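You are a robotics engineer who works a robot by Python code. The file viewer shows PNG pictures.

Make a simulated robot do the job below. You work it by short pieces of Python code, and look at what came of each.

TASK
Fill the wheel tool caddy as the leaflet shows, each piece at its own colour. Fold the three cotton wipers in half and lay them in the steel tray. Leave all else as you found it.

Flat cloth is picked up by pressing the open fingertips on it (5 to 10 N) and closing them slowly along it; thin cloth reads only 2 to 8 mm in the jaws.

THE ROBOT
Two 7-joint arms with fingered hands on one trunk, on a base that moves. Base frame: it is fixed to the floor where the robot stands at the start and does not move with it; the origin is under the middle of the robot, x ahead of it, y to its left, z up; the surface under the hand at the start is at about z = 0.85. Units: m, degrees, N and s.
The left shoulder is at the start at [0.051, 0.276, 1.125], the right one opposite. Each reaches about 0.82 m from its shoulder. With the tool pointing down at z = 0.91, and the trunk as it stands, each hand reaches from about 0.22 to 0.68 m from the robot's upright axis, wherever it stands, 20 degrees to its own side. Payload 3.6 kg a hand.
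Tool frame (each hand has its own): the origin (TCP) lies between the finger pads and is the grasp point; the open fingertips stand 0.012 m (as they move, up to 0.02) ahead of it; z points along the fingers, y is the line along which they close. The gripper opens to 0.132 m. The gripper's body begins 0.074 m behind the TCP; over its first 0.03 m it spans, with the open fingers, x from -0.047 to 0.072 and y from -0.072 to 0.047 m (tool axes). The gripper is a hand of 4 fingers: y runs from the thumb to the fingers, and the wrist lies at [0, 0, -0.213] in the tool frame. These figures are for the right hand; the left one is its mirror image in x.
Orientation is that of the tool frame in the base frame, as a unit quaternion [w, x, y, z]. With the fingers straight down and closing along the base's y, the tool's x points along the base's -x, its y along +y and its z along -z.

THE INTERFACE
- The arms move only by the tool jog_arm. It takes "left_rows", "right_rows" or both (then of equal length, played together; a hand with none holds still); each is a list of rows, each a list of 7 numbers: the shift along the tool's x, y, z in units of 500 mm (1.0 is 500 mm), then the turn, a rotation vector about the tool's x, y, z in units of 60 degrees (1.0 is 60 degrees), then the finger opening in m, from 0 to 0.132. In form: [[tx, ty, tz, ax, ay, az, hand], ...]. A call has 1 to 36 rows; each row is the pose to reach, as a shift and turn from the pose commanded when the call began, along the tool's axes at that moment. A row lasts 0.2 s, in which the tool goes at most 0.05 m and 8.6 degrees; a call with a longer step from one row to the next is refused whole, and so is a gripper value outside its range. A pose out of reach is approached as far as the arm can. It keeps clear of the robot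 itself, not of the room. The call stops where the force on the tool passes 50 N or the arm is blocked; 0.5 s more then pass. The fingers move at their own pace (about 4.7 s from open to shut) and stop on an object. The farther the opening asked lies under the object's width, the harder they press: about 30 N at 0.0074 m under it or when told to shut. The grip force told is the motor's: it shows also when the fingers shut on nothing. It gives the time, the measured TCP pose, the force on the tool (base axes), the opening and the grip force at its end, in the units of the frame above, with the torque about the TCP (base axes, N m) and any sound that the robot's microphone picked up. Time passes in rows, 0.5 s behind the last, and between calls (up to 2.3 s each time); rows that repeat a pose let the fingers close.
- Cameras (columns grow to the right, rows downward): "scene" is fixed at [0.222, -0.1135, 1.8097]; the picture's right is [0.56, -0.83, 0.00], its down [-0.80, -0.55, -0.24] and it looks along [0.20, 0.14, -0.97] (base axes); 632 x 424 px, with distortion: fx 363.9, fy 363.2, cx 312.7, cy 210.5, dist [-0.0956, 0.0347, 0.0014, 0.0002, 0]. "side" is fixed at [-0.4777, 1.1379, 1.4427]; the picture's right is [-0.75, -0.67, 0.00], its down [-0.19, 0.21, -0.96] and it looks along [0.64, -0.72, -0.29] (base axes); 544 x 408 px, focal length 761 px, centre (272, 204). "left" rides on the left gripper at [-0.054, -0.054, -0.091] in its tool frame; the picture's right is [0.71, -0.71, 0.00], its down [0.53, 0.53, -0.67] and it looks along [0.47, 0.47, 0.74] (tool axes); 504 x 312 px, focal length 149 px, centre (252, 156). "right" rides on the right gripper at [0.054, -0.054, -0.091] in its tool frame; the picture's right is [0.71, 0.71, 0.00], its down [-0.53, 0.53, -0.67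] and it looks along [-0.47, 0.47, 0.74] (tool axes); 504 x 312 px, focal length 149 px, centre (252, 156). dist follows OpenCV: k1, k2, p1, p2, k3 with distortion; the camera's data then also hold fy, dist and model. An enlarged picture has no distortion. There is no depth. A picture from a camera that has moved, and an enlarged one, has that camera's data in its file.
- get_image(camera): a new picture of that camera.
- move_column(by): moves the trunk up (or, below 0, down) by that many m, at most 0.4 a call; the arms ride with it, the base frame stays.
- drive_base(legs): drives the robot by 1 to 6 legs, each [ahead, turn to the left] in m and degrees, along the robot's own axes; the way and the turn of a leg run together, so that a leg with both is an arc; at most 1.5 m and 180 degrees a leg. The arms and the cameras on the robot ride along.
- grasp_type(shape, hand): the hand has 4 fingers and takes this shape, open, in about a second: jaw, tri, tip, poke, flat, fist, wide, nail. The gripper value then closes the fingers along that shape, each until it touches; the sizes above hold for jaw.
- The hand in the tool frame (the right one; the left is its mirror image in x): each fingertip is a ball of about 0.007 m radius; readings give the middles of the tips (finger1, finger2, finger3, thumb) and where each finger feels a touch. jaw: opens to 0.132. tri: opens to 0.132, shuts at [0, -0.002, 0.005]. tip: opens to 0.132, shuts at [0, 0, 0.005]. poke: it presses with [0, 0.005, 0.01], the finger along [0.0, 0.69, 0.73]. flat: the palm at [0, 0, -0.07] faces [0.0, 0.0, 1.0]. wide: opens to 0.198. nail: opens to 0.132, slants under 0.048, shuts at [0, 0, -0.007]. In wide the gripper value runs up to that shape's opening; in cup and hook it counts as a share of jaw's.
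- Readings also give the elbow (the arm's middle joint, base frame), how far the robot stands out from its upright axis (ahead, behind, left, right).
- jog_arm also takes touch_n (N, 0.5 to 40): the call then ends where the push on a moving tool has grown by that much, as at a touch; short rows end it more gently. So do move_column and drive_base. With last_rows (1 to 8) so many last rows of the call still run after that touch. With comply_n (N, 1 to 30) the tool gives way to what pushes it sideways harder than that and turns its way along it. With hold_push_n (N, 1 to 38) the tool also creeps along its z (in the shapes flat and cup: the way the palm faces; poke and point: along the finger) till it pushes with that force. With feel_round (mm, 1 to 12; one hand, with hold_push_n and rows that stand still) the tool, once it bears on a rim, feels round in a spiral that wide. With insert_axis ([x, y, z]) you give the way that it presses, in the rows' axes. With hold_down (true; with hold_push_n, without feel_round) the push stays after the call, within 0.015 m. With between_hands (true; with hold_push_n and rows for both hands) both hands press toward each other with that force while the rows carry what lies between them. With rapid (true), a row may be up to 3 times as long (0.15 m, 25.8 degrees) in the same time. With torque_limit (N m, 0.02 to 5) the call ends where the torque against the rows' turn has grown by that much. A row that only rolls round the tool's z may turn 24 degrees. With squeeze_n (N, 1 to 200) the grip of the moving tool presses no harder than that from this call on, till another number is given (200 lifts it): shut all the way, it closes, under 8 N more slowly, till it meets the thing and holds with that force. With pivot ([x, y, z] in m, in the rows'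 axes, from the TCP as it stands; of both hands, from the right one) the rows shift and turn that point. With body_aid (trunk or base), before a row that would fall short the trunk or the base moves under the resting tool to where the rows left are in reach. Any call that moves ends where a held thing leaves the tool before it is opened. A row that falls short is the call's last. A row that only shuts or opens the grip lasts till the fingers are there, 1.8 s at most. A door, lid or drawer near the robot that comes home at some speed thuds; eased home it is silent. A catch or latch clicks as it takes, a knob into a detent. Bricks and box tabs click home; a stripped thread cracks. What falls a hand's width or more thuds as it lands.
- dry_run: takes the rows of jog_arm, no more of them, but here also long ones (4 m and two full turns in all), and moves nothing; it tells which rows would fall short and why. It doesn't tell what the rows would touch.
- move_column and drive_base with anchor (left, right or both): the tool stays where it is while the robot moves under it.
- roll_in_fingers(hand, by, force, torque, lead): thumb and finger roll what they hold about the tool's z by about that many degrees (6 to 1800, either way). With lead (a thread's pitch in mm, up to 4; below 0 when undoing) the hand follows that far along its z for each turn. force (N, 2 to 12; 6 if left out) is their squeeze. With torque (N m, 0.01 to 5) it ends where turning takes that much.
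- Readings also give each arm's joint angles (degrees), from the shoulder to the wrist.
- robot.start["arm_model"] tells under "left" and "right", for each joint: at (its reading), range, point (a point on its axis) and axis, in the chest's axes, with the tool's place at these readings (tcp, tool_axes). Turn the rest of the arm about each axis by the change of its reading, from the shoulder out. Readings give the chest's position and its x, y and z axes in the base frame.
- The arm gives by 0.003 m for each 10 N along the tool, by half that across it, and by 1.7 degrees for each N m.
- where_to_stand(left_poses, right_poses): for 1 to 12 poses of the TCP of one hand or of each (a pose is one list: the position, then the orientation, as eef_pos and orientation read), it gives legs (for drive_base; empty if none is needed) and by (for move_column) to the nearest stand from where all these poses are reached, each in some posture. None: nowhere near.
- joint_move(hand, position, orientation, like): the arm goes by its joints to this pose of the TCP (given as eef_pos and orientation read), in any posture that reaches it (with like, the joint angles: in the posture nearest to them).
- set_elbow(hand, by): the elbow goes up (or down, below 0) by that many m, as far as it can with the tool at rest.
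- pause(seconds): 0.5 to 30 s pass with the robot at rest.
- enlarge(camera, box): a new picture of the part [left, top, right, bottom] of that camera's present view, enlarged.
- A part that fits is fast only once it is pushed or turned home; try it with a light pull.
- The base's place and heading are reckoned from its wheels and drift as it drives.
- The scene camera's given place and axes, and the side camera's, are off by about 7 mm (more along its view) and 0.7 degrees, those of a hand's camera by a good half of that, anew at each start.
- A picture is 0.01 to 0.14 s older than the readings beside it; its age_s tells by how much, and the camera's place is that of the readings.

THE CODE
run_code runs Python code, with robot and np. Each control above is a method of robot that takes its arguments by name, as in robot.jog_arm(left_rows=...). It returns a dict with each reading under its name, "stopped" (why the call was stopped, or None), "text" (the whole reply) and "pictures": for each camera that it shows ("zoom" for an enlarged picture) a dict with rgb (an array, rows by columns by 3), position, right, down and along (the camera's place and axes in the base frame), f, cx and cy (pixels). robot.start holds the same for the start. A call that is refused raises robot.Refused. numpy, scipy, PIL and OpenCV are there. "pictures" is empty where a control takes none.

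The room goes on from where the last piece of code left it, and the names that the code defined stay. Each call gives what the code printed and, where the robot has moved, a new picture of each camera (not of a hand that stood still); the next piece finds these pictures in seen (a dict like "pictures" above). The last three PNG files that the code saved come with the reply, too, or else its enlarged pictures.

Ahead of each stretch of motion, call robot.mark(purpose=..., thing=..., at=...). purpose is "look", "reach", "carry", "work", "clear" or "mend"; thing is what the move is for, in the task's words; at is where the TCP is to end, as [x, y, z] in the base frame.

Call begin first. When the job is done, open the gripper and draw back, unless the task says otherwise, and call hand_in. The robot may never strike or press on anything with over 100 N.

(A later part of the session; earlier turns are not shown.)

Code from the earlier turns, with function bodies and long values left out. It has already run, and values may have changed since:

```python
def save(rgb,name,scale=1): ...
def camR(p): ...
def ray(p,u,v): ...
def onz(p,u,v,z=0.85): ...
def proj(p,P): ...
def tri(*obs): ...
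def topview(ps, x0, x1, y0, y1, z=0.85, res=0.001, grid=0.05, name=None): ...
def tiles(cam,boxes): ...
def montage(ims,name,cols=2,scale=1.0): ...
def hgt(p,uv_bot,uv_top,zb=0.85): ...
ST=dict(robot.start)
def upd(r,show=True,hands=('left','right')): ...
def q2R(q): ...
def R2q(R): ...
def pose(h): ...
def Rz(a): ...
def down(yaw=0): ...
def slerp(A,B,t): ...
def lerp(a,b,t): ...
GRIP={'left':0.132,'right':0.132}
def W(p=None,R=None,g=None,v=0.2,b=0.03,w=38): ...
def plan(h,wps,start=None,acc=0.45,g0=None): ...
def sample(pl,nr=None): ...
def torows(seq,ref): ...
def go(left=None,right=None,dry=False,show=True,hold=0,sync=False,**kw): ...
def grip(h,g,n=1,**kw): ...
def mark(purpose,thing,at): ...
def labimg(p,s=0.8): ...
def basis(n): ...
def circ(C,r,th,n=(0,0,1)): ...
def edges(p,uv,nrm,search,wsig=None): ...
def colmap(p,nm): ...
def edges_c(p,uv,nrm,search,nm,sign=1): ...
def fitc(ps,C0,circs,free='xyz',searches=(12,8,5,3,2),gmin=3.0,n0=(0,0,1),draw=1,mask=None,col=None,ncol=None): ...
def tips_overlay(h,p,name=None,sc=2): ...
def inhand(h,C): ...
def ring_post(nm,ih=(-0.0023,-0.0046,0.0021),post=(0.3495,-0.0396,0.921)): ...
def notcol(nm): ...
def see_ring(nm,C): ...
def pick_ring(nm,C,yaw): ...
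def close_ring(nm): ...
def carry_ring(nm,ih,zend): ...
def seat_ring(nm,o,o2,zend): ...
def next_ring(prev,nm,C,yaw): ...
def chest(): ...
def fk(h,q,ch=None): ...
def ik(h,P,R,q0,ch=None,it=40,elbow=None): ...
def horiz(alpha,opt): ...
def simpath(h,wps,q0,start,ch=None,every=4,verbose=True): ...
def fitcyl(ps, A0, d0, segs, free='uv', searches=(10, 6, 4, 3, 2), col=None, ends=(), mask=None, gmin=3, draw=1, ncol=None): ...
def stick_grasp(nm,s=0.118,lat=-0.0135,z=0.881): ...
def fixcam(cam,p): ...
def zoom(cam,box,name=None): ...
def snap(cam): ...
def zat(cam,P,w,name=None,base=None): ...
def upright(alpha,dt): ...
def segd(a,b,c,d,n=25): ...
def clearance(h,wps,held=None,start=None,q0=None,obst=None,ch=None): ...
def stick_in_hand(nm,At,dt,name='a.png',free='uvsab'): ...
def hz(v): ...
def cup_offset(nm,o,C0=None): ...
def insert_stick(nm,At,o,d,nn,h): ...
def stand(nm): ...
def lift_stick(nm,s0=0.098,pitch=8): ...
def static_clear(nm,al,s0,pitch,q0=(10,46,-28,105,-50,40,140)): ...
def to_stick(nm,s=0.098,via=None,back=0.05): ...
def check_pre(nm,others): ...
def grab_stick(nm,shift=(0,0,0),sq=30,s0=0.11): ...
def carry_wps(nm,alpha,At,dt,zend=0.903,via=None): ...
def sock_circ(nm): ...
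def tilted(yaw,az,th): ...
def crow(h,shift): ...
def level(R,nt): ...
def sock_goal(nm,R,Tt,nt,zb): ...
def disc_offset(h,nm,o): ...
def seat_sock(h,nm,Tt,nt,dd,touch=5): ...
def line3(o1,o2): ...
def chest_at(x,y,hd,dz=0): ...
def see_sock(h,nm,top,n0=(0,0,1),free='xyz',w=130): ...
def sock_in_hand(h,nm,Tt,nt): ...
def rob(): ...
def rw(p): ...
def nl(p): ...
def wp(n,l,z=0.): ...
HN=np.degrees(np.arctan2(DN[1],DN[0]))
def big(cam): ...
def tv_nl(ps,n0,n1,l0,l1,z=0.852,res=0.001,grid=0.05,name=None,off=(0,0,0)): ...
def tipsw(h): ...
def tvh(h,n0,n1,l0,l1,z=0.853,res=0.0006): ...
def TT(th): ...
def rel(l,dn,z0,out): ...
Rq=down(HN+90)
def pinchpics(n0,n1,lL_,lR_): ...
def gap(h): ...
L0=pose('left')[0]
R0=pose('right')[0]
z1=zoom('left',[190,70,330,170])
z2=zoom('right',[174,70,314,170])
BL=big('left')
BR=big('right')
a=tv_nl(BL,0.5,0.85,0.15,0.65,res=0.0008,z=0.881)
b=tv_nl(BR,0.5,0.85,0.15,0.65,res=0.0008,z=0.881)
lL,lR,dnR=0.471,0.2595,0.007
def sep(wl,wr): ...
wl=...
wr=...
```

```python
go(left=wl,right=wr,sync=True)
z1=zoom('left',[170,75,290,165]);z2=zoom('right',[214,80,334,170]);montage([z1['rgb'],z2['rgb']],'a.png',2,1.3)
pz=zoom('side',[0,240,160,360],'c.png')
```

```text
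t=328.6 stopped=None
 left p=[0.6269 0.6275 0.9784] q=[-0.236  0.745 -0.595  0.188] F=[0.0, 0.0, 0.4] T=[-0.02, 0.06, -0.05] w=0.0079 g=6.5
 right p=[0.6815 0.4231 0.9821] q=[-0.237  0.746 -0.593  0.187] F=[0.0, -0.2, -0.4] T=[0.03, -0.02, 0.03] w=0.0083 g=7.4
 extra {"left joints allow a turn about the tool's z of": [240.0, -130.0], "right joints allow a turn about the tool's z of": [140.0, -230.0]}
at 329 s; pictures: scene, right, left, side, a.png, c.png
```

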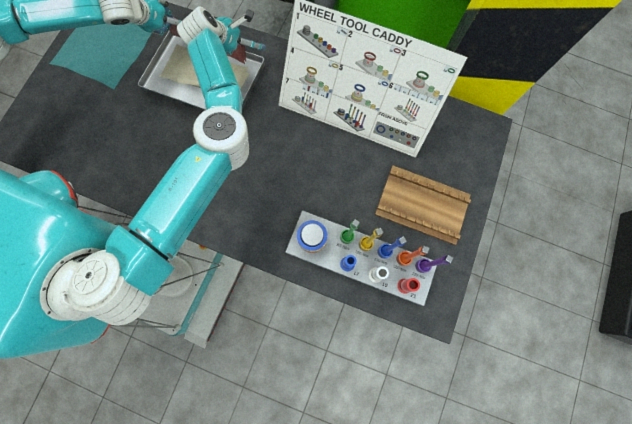

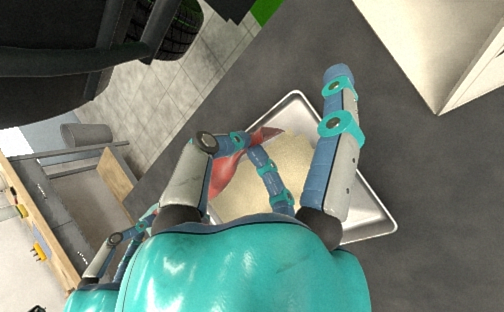

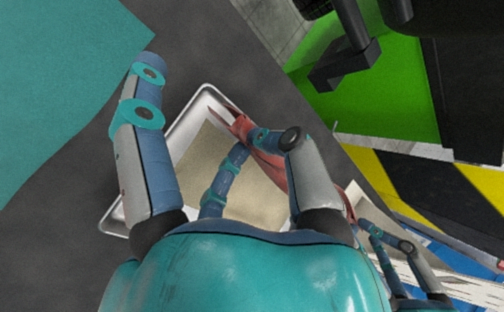

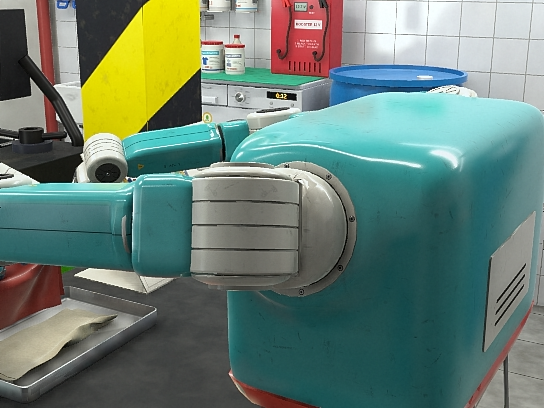

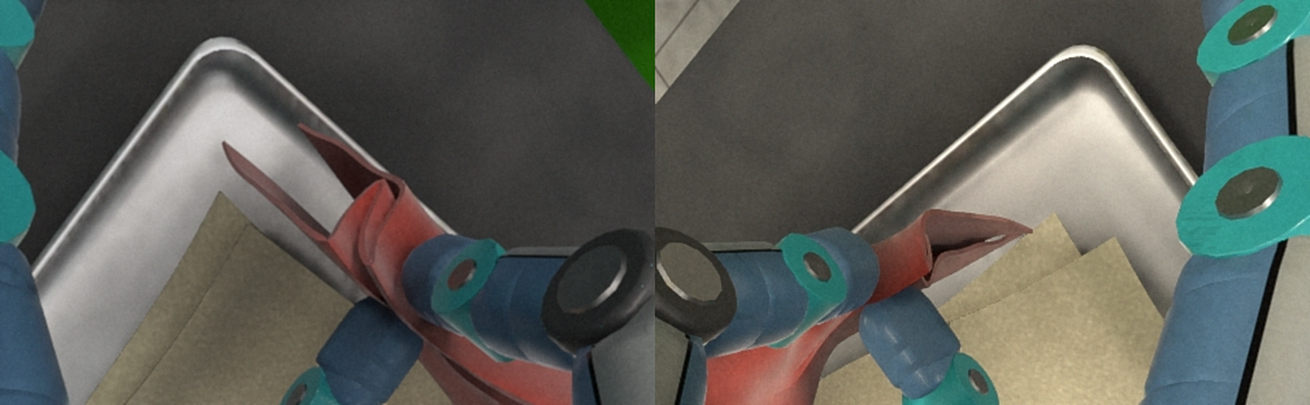

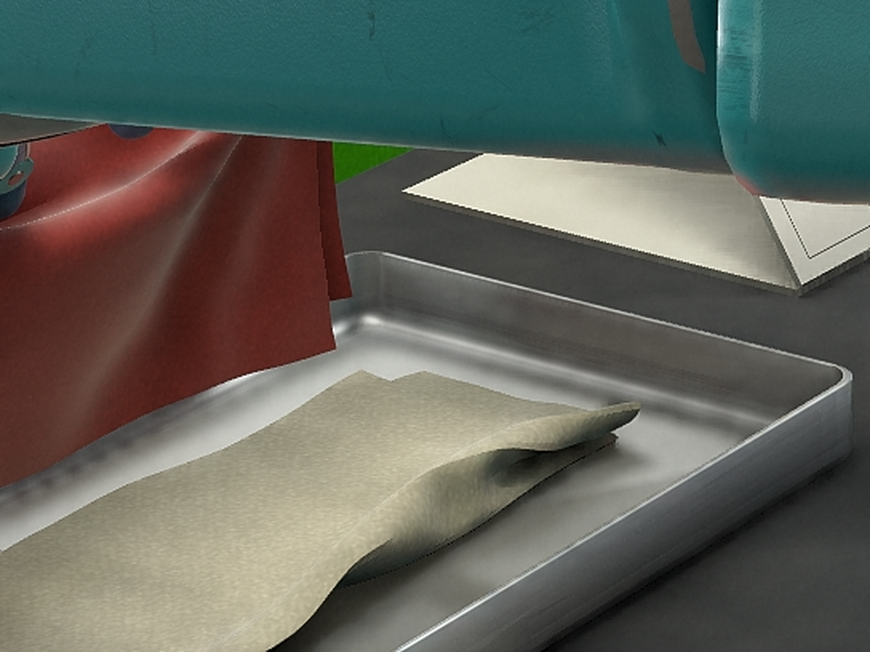

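```python
go(left=[W(wp(0.738,lL,0.962),TT(35),0.0,v=0.05,b=0.01),W(wp(0.668,lL,0.892),TT(32),0.0,v=0.07,b=0.015),W(wp(0.648,lL,0.882),TT(32),0.0,v=0.05)],
   right=[W(wp(0.738+dnR,lR,0.967),TT(35),0.0,v=0.05,b=0.01),W(wp(0.668+dnR,lR,0.897),TT(32),0.0,v=0.07,b=0.015),W(wp(0.648+dnR,lR,0.886),TT(32),0.0,v=0.05)],sync=True)
zoom('left',[100,20,410,230],'a.png');zoom('right',[94,20,404,230],'b.png');zoom('side',[0,275,160,395],'c.png')
```

```text
t=331.6 stopped=None
 left p=[0.5256 0.6042 0.8819] q=[-0.216  0.752 -0.598  0.171] F=[0.4, 0.0, 0.7] T=[-0.01, 0.11, -0.02] w=0.0079 g=6.7
 right p=[0.5799 0.3997 0.8864] q=[-0.216  0.752 -0.598  0.173] F=[0.3, -0.2, -0.4] T=[0.03, 0.02, 0.04] w=0.0083 g=7.3
 extra {"left joints allow a turn about the tool's z of": [290.0, -110.0], "right joints allow a turn about the tool's z of": [130.0, -280.0]}
at 332 s; pictures: scene, right, left, side, a.png, b.png, c.png
```

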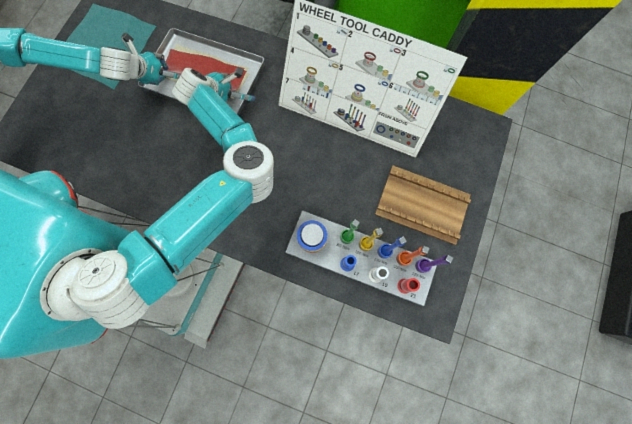

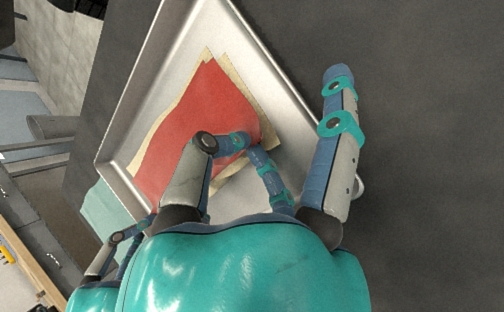

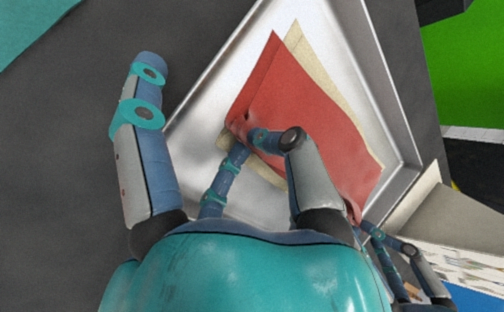

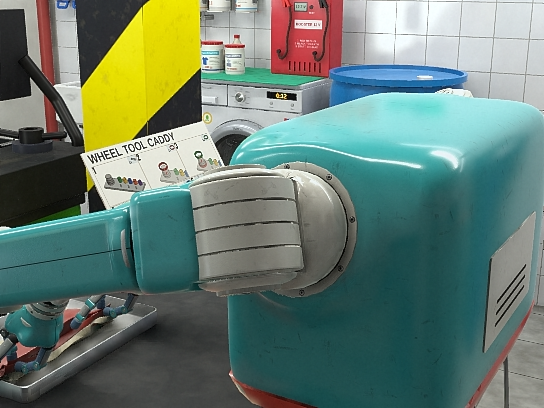

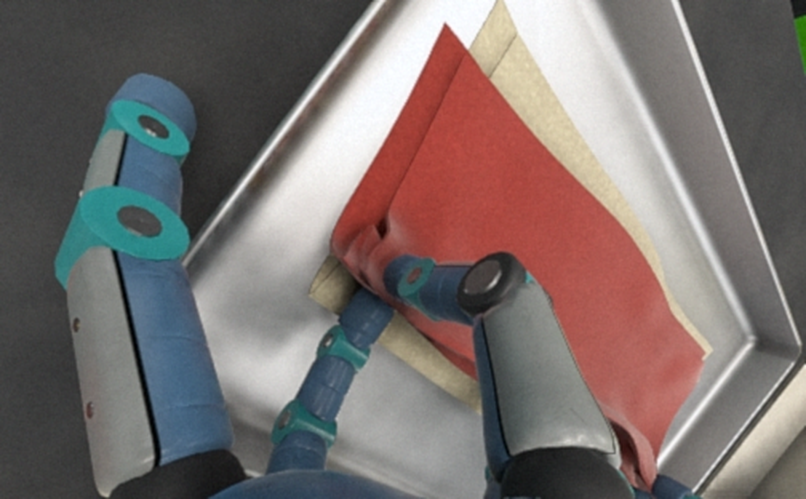

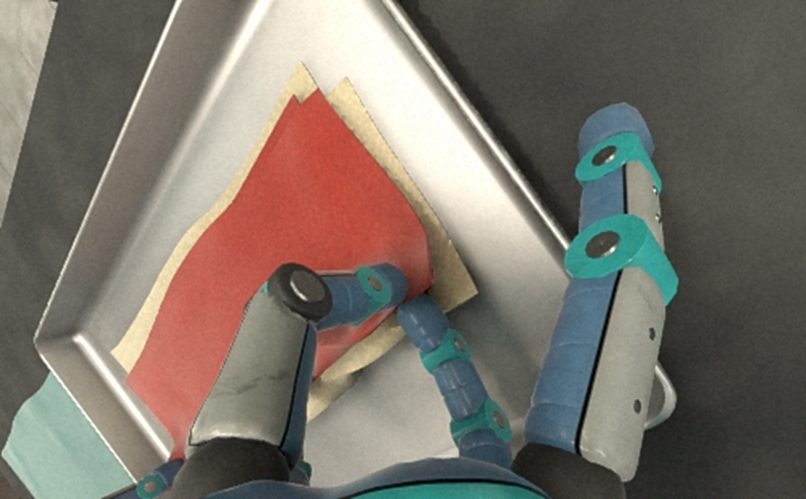

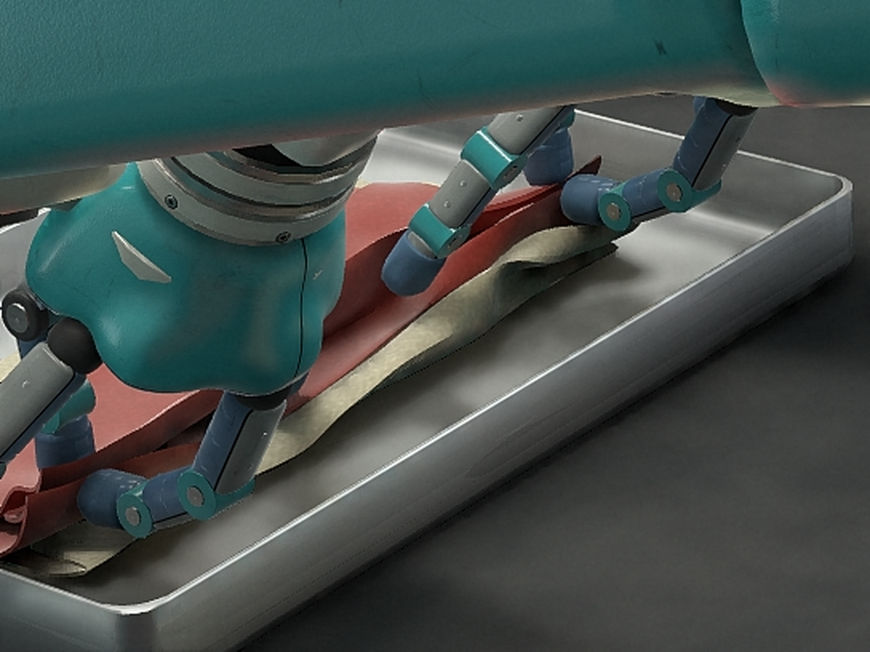

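```python
mark('clear','red cotton wiper',wp(0.53,lL+0.02,0.985))
def rel(l,dn,z0,out,n0=0.648):
    return [W(wp(n0-0.003+dn,l,z0+0.006),TT(32),0.022,v=0.008,b=0.002),W(wp(n0-0.016+dn,l,z0+0.012),TT(32),0.028,v=0.03,b=0.005),W(wp(n0-0.04+dn,l,z0+0.04),TT(30),0.036,v=0.06,b=0.01),W(wp(0.53+dn,l+out,0.985),TT(15),0.045,v=0.13)]
go(left=rel(lL,0,0.882,0.02),right=rel(lR,dnR,0.887,0.0),sync=True)
zoom('side',[0,280,150,392],'c.png')
BL=big('left');BR=big('right')
a=tv_nl(BL,0.55,0.82,0.18,0.56,z=0.862,res=0.0006);b=tv_nl(BR,0.55,0.82,0.18,0.56,z=0.862,res=0.0006)
montage([a,b],'a.png',2,1.0)
z1=zoom('left',[270,0,450,150]);z2=zoom('right',[70,0,250,150]);montage([z1['rgb'],z2['rgb']],'b.png',2,1.4)
```

```text
t=334.9 stopped=None
 left p=[0.4067 0.597  0.9851] q=[-0.101  0.777 -0.616  0.083] F=[0.2, -0.2, 0.2] T=[0.03, 0.04, -0.01] w=0.0448 g=0.0
 right p=[0.4647 0.3733 0.9854] q=[-0.101  0.776 -0.618  0.081] F=[0.0, -0.3, -0.3] T=[0.04, 0.0, 0.02] w=0.0448 g=0.0
 extra {"left joints allow a turn about the tool's z of": [260.0, -100.0], "right joints allow a turn about the tool's z of": [110.0, -250.0]}
at 335 s; pictures: scene, right, left, side, c.png, a.png, b.png
```

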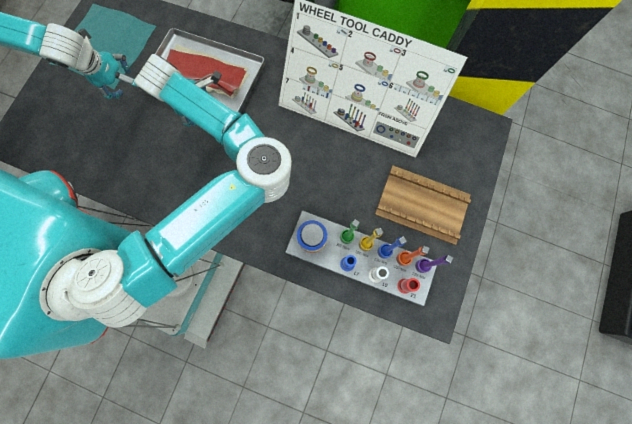

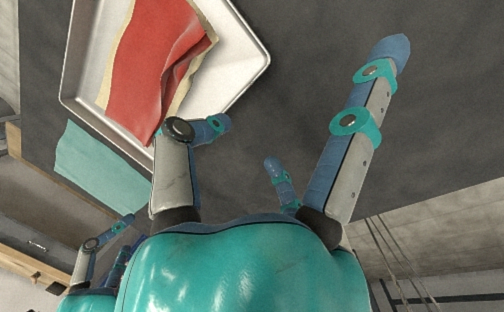

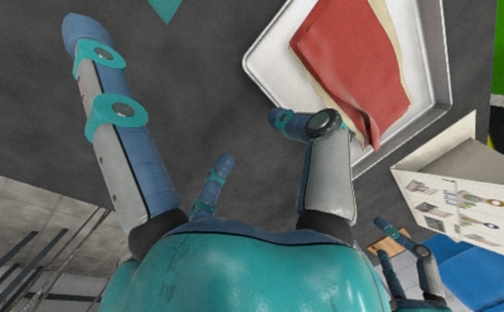

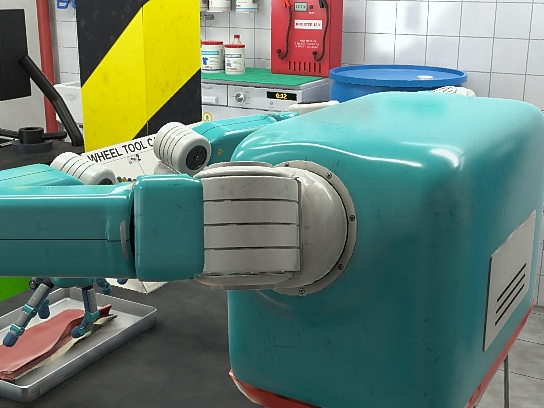

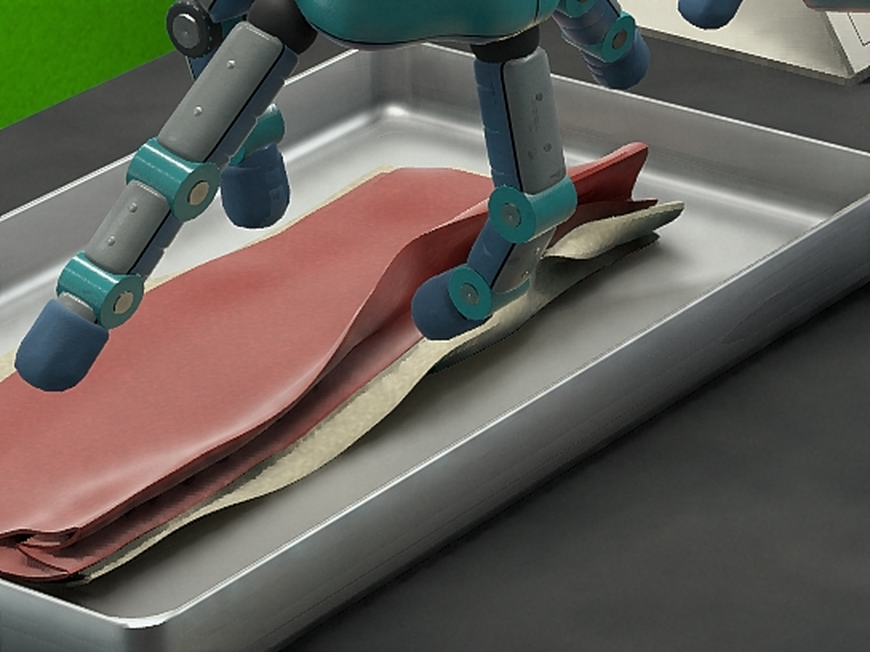

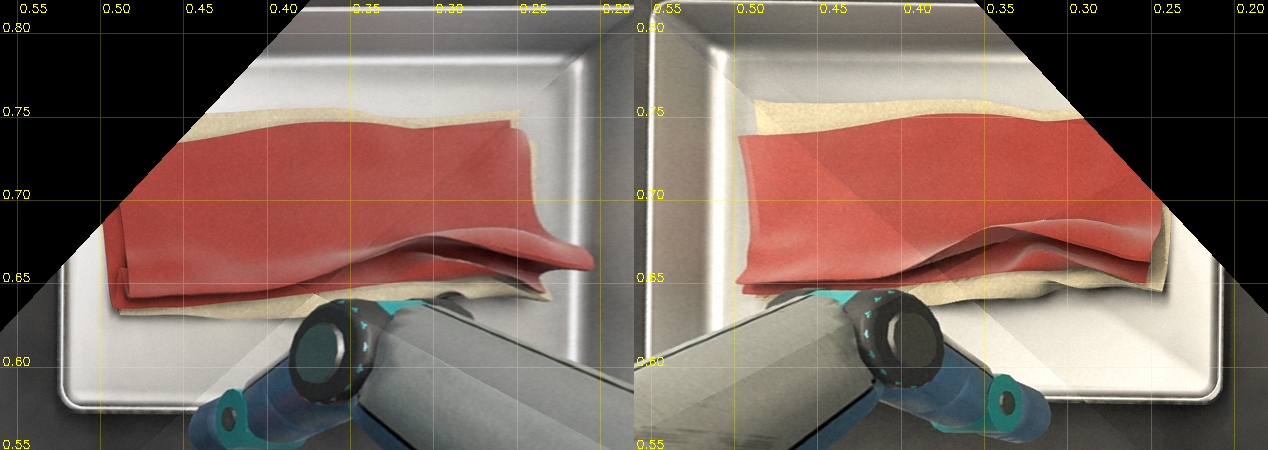

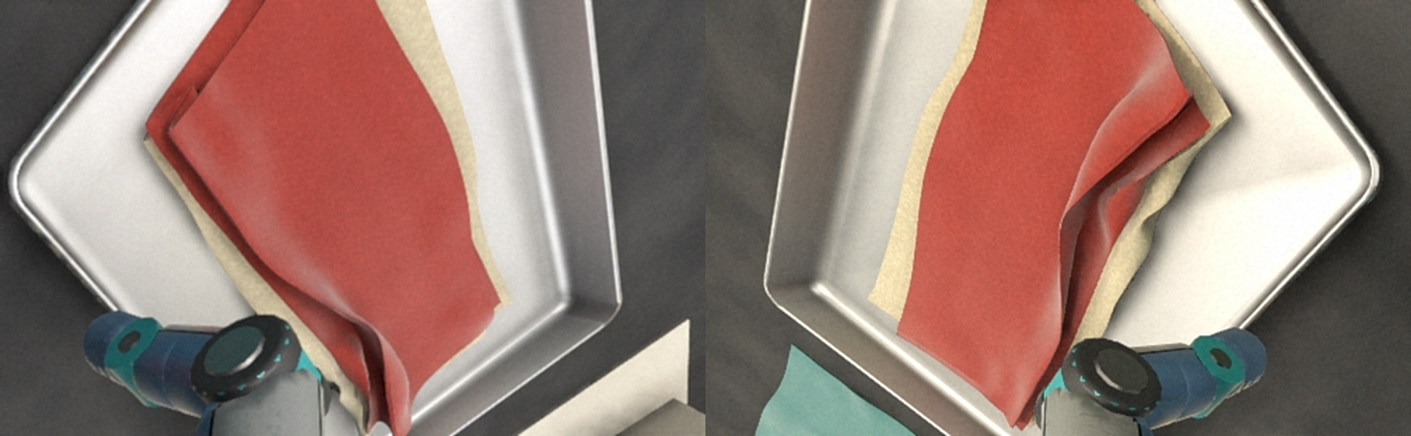

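```python
Rt_=down(HN+90-3)
PT=wp(0.606,0.7235,0.873)
mark('reach','teal cotton wiper',PT)
wl=[W(PT+[0,0,0.045],Rt_,0.045,v=0.17),W(PT,Rt_,0.045,v=0.07)]
go(left=wl)
a=tvh('left',0.45,0.85,0.53,0.92);montage([a],'a.png',1,1.0)
```

```text
t=337.6 stopped=None
 left p=[0.4284 0.8412 0.8732] q=[ 0.     0.766 -0.643 -0.001] F=[-0.5, -0.1, 0.3] T=[-0.01, -0.06, -0.01] w=0.0448 g=0.2
 extra {"left joints allow a turn about the tool's z of": [200.0, -140.0]}
at 338 s; pictures: scene, left, side, a.png
```

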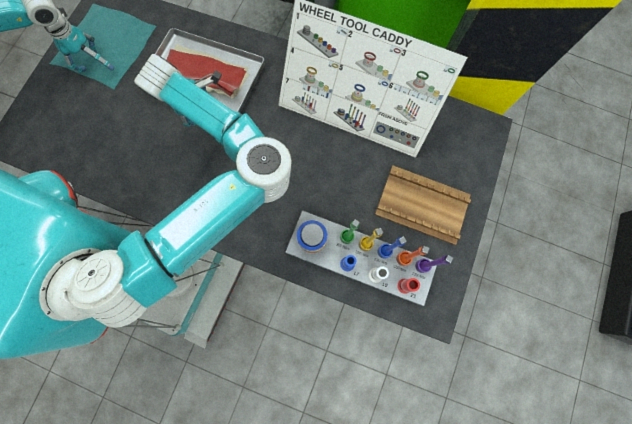

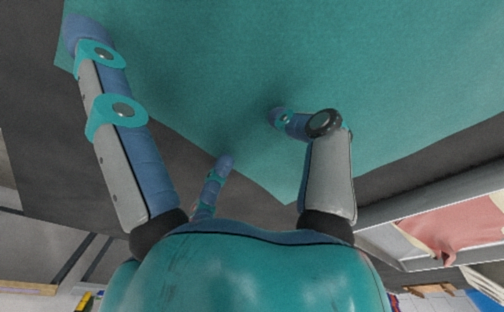

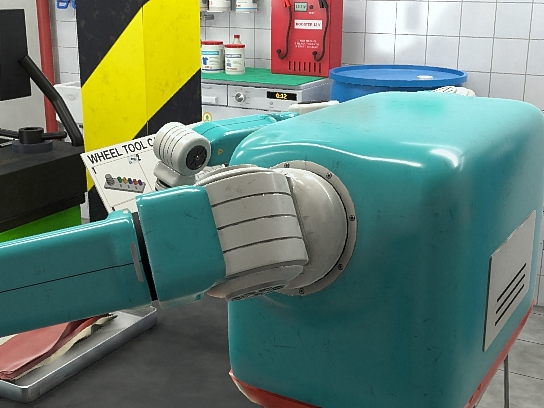

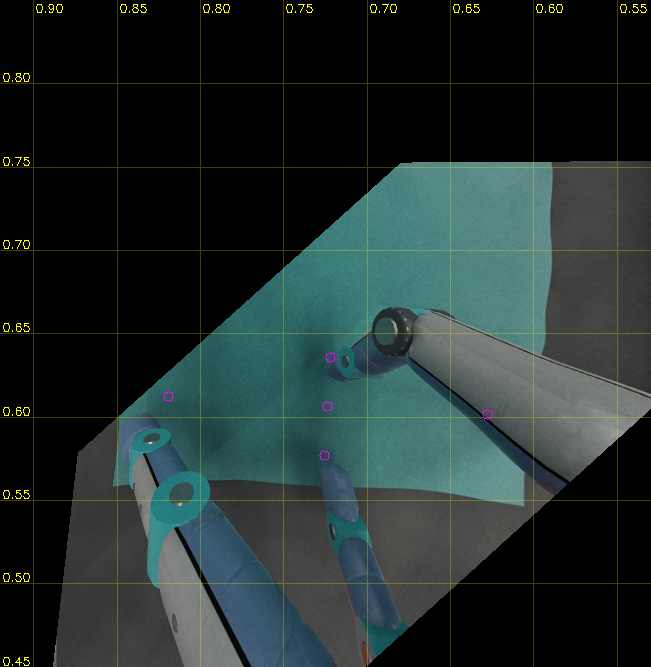

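```python
PE=wp(0.366,0.7235,0.868)
mark('work','teal cotton wiper',PE)
go(left=[W(PT-[0,0,0.005],Rt_,0.045,v=0.006,b=0.001),W(PE,Rt_,0.045,v=0.08)],hold_push_n=3.5)
a=tvh('left',0.22,0.68,0.53,0.92);montage([a],'a.png',1,1.0)
tv_nl(robot.get_image(camera='scene')['pictures']['scene'],0.2,0.85,0.45,0.95,res=0.001,name='b.png',off=np.array((0.004,0.019,0))-wp(0.014,-0.012,0));
```

```text
t=341.9 stopped=None
 left p=[0.1939 0.7875 0.8643] q=[-0.001  0.766 -0.643  0.   ] F=[-0.3, 0.2, 0.5] T=[-0.03, -0.03, -0.02] w=0.0410 g=3.4
 extra {"left joints allow a turn about the tool's z of": [250.0, -110.0]}
at 342 s; pictures: scene, left, side, a.png, b.png
```

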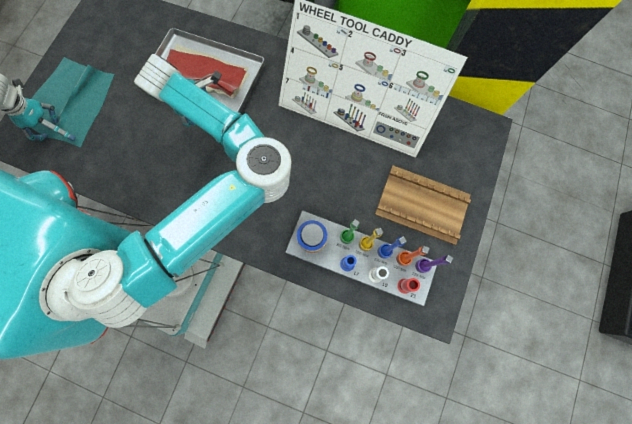

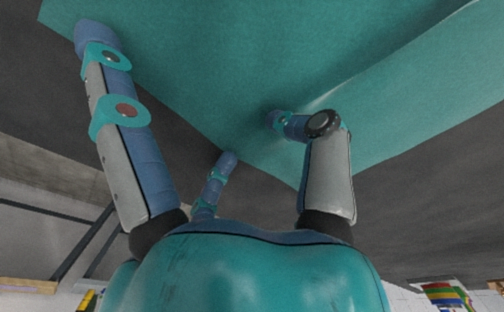

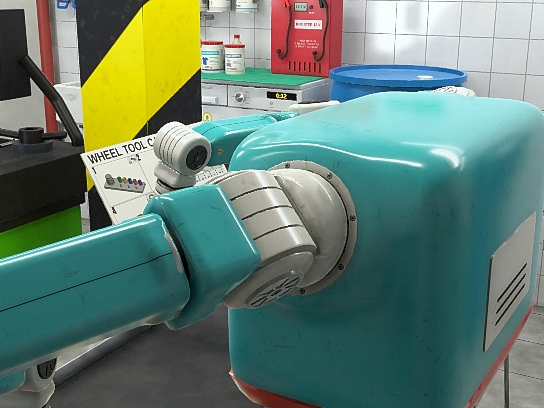

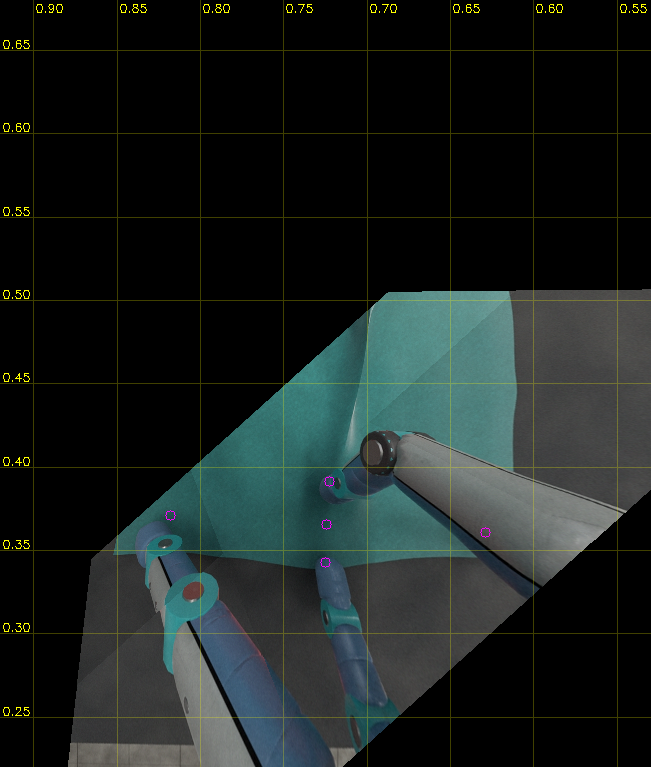

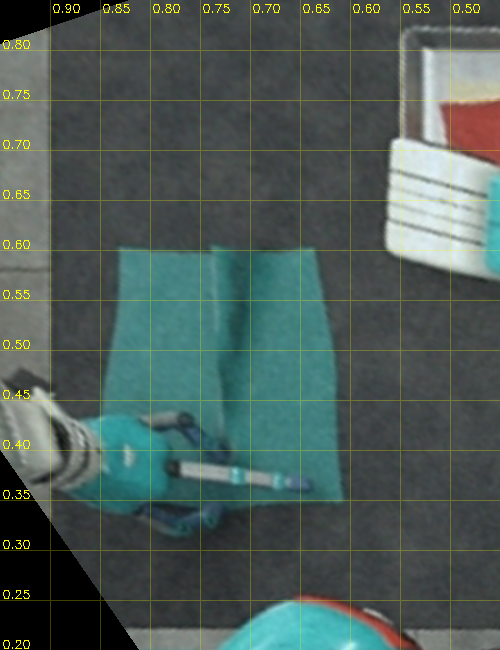

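```python
mark('reach','teal cotton wiper',wp(0.472,0.828,0.866))
Rpre=down(HN+90-23.6)
L0=pose('left')[0]
wl=[W(L0+[0,0,0.035],Rt_,0.044,v=0.08),W(wp(0.61,0.655,0.975),Rpre,0.042,v=0.18)]
wr=[W(wp(0.535,0.445,0.975),Rpre,0.042,v=0.15)]
go(left=wl,right=wr,sync=True,dry=True);print(sep(wl,wr))
go(left=wl,right=wr,sync=True)
upd(robot.drive_base(legs=[[0,25.0]]))
print(ST['robot x, y, heading'],nl(rob()[0]),nl(pose('left')[0]),nl(pose('right')[0]))
a=tvh('left',0.3,0.66,0.56,0.92);b=tvh('right',0.3,0.66,0.55,0.91)
montage([a,b],'a.png',2,1.0)
```

```text
11 rows: every row is in reach
left fingertips at the last pose, as now bent (base frame): [[0.466, 0.867, 0.981], [0.422, 0.78, 0.97], [0.43, 0.682, 0.982], [0.474, 0.77, 0.969]]
right fingertips at the last pose, as now bent (base frame): [[0.405, 0.459, 0.984], [0.394, 0.559, 0.97], [0.44, 0.648, 0.985], [0.451, 0.548, 0.97]]
[0.5, 0.482, 0.453, 0.415, 0.376, 0.339, 0.305, 0.273, 0.246, 0.229, 0.223]
t=345.1 stopped=None
 left p=[0.4479 0.7742 0.9749] q=[-0.002 -0.637  0.771  0.002] F=[-0.2, 0.0, 0.2] T=[-0.02, -0.03, -0.02] w=0.0418 g=0.0
 right p=[0.4225 0.554  0.9749] q=[ 0.    -0.638  0.77   0.001] F=[0.3, 0.1, -0.6] T=[-0.02, 0.04, 0.01] w=0.0425 g=0.0
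 extra {"left joints allow a turn about the tool's z of": [190.0, -150.0], "right joints allow a turn about the tool's z of": [80.0, -260.0]}
t=347.2 stopped=None
 left p=[0.2667 0.917  0.9743] q=[ 0.001  0.784 -0.62  -0.002] F=[-0.5, -0.1, 0.5] T=[-0.01, -0.08, -0.02] w=0.0418 g=0.0
 right p=[0.3337 0.7051 0.9751] q=[ 0.     0.785 -0.619 -0.001] F=[0.0, -0.3, -0.3] T=[0.04, 0.01, 0.01] w=0.0425 g=0.0
[-0.0162, 0.3921, 34.5] [0.0722 0.3857] [0.4656 0.8338] [0.4833 0.6123]
at 347 s; pictures: scene, right, left, side, a.png
```

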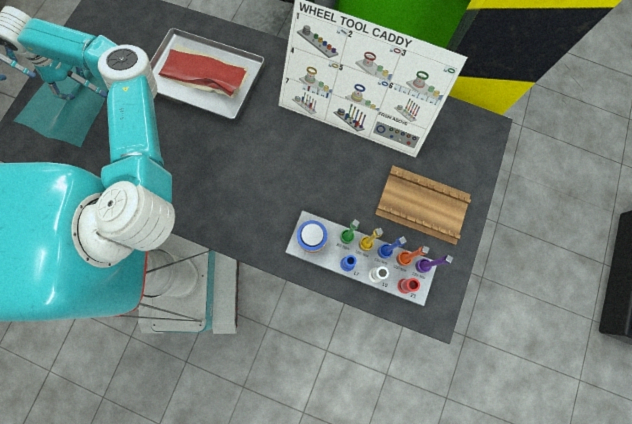

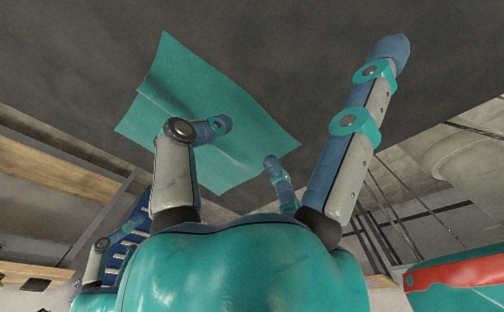

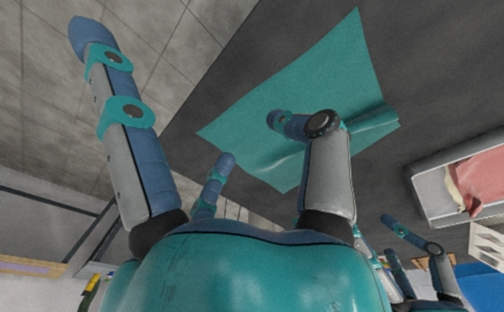

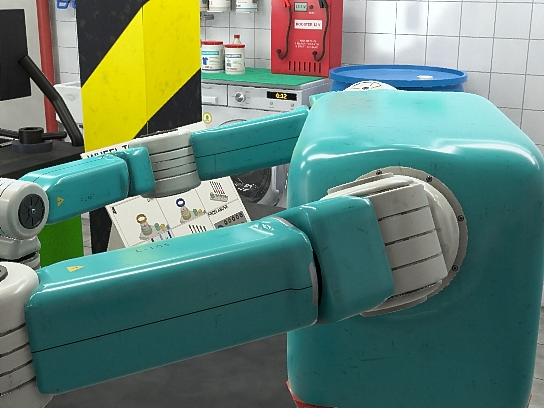

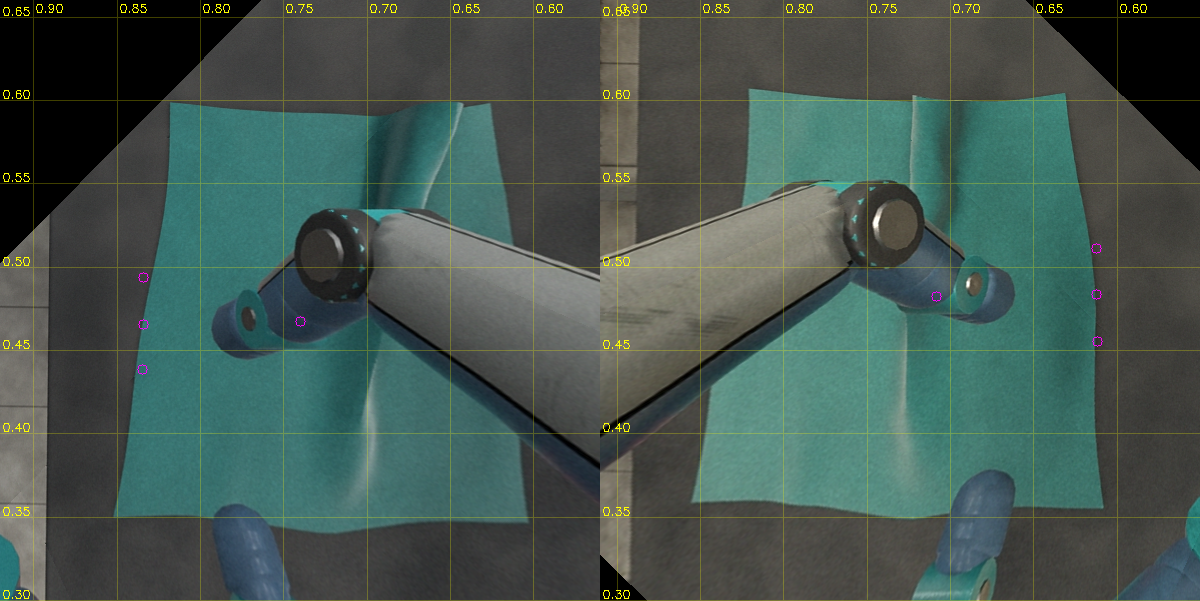

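```python
Rr=down(HN+90+4);Rl=tilted(HN+90-2,HN,0.4)
PR=wp(0.480,0.630,0.870)
wl=[W(wp(0.474,0.822,0.93),Rl,0.042,v=0.05)];wr=[W(PR+[0,0,0.04],Rr,0.042,v=0.1),W(PR,Rr,0.042,v=0.07)]
go(left=wl,right=wr,sync=True,dry=True)
go(left=wl,right=wr,sync=True)
mark('work','teal cotton wiper',wp(0.480,0.603,0.864))
go(right=[W(PR-[0,0,0.005],Rr,0.042,v=0.006,b=0.001),W(wp(0.480,0.603,0.865),down(HN+90+1),0.042,v=0.03)],hold_push_n=4)
a=tvh('left',0.3,0.66,0.56,0.92);b=tvh('right',0.3,0.66,0.52,0.88)
montage([a,b],'a.png',2,1.0)
```

```text
7 rows: every row is in reach
left fingertips at the last pose, as now bent (base frame): [[0.259, 1.001, 0.938], [0.25, 0.902, 0.924], [0.295, 0.815, 0.938], [0.305, 0.913, 0.925]]
right fingertips at the last pose, as now bent (base frame): [[0.355, 0.63, 0.879], [0.3, 0.713, 0.865], [0.299, 0.813, 0.88], [0.353, 0.73, 0.865]]
t=349.0 stopped=None
 left p=[0.2777 0.9069 0.9299] q=[-0.004  0.771 -0.637  0.001] F=[0.0, -0.2, 0.6] T=[0.03, 0.0, -0.02] w=0.0418 g=0.1
 right p=[0.3268 0.7214 0.8702] q=[ 0.     0.804 -0.594  0.   ] F=[0.3, -0.2, -0.1] T=[0.02, 0.03, 0.02] w=0.0425 g=0.1
 extra {"left joints allow a turn about the tool's z of": [190.0, -150.0], "right joints allow a turn about the tool's z of": [90.0, -250.0]}
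t=351.1 stopped=None
 right p=[0.3312 0.6976 0.8638] q=[-0.002  0.789 -0.615 -0.002] F=[-0.6, 3.1, 4.8] T=[0.05, -0.01, 0.03] w=0.0403 g=0.1
 extra {"right joints allow a turn about the tool's z of": [90.0, -260.0]}
at 351 s; pictures: scene, right, left, side, a.png
```

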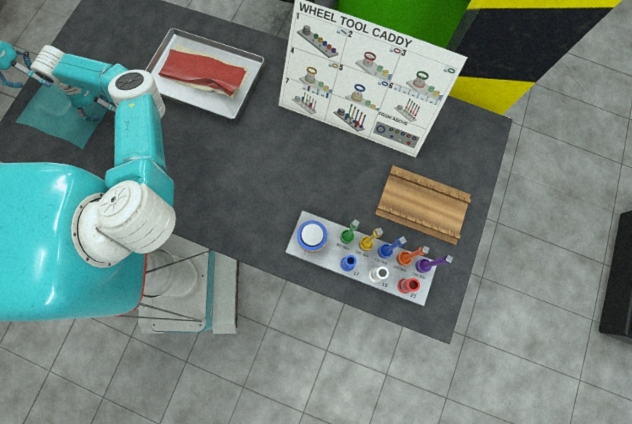

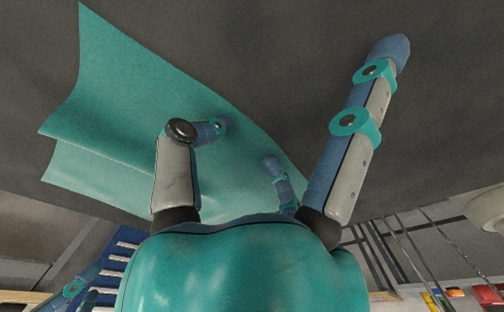

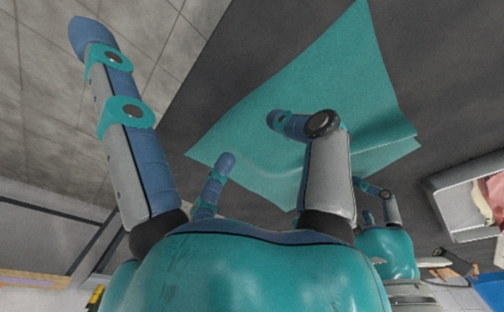

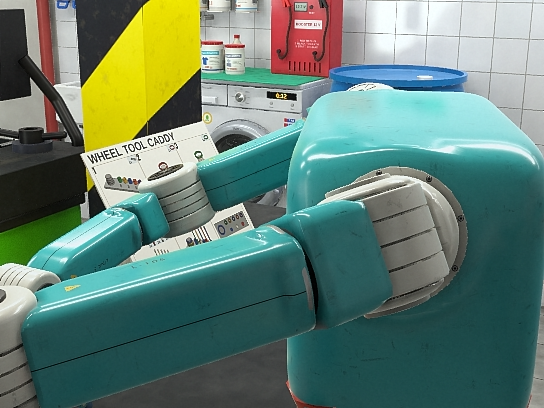

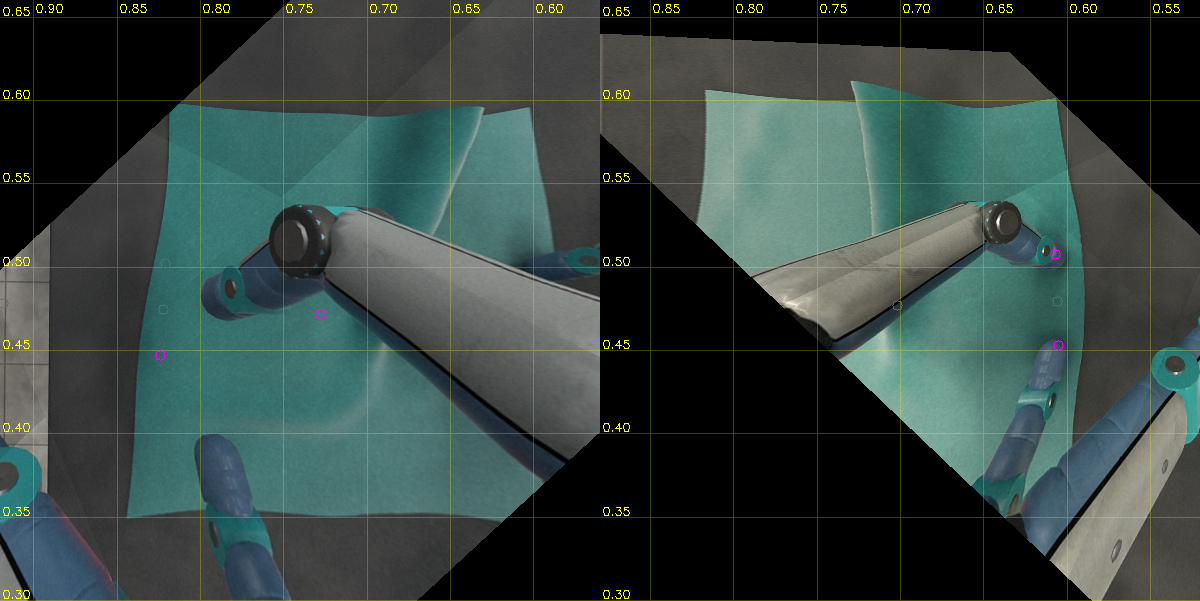

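```python
PL=wp(0.474,0.818,0.872)
go(left=[W(PL,Rl,0.042,v=0.07)])
dl=0.006/0.5
lrows=[[0,0,dl,0,0,0,0.042]]*5+[[0,0,dl,0,0,0,0.0]]*4
rrows=[[0,0,0,0,0,0,0.042]]*5+[[0,0,0,0,0,0,0.0]]*4
r=upd(robot.jog_arm(left_rows=lrows,right_rows=rrows,hold_push_n=9,squeeze_n=7));GRIP['left']=GRIP['right']=0.0
print(ST['left_fingertips'],ST['right_fingertips'])
pinchpics(0.31,0.65,0.82,0.61)
```

```text
t=352.6 stopped=None
 left p=[0.2782 0.9034 0.8718] q=[-0.002  0.772 -0.636  0.005] F=[-0.3, -0.3, 0.3] T=[0.02, -0.03, -0.02] w=0.0418 g=0.1
 extra {"left joints allow a turn about the tool's z of": [190.0, -150.0]}
t=354.8 stopped=stopped in row 6 (left hand): the held thing left the tool; the commanded pose is now the measured one
 left p=[0.2817 0.9028 0.8644] q=[-0.007  0.772 -0.636  0.01 ] F=[-1.6, 0.2, 4.3] T=[0.07, -0.09, -0.02] w=0.0268 g=0.0
 right p=[0.3319 0.6972 0.8631] q=[-0.002  0.789 -0.615 -0.001] F=[0.0, -0.5, -0.3] T=[0.06, 0.01, 0.02] w=0.0297 g=6.7
 extra {'left_mean force': [-0.6, -0.45, 7.61], 'right_mean force': [-0.53, 2.4, 9.11], "left joints allow a turn about the tool's z of": [190.0, -150.0], "right joints allow a turn about the tool's z of": [90.0, -260.0], 'stopped in row 6 (left hand)': 'the held thing left the tool; the commanded pose is now the measured one'}
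[[-0.0959, -0.0002, -0.0077], [0.0, 0.0139, 0.003], [0.0939, -0.0008, -0.0081], [-0.0003, -0.0207, 0.0039]] [[0.0866, 0.0005, -0.0017], [0.0002, 0.0142, 0.0015], [-0.0881, -0.0001, -0.0041], [0.0, -0.0153, 0.0014]]
at 355 s; pictures: scene, right, left, side, a.png, b.png
```

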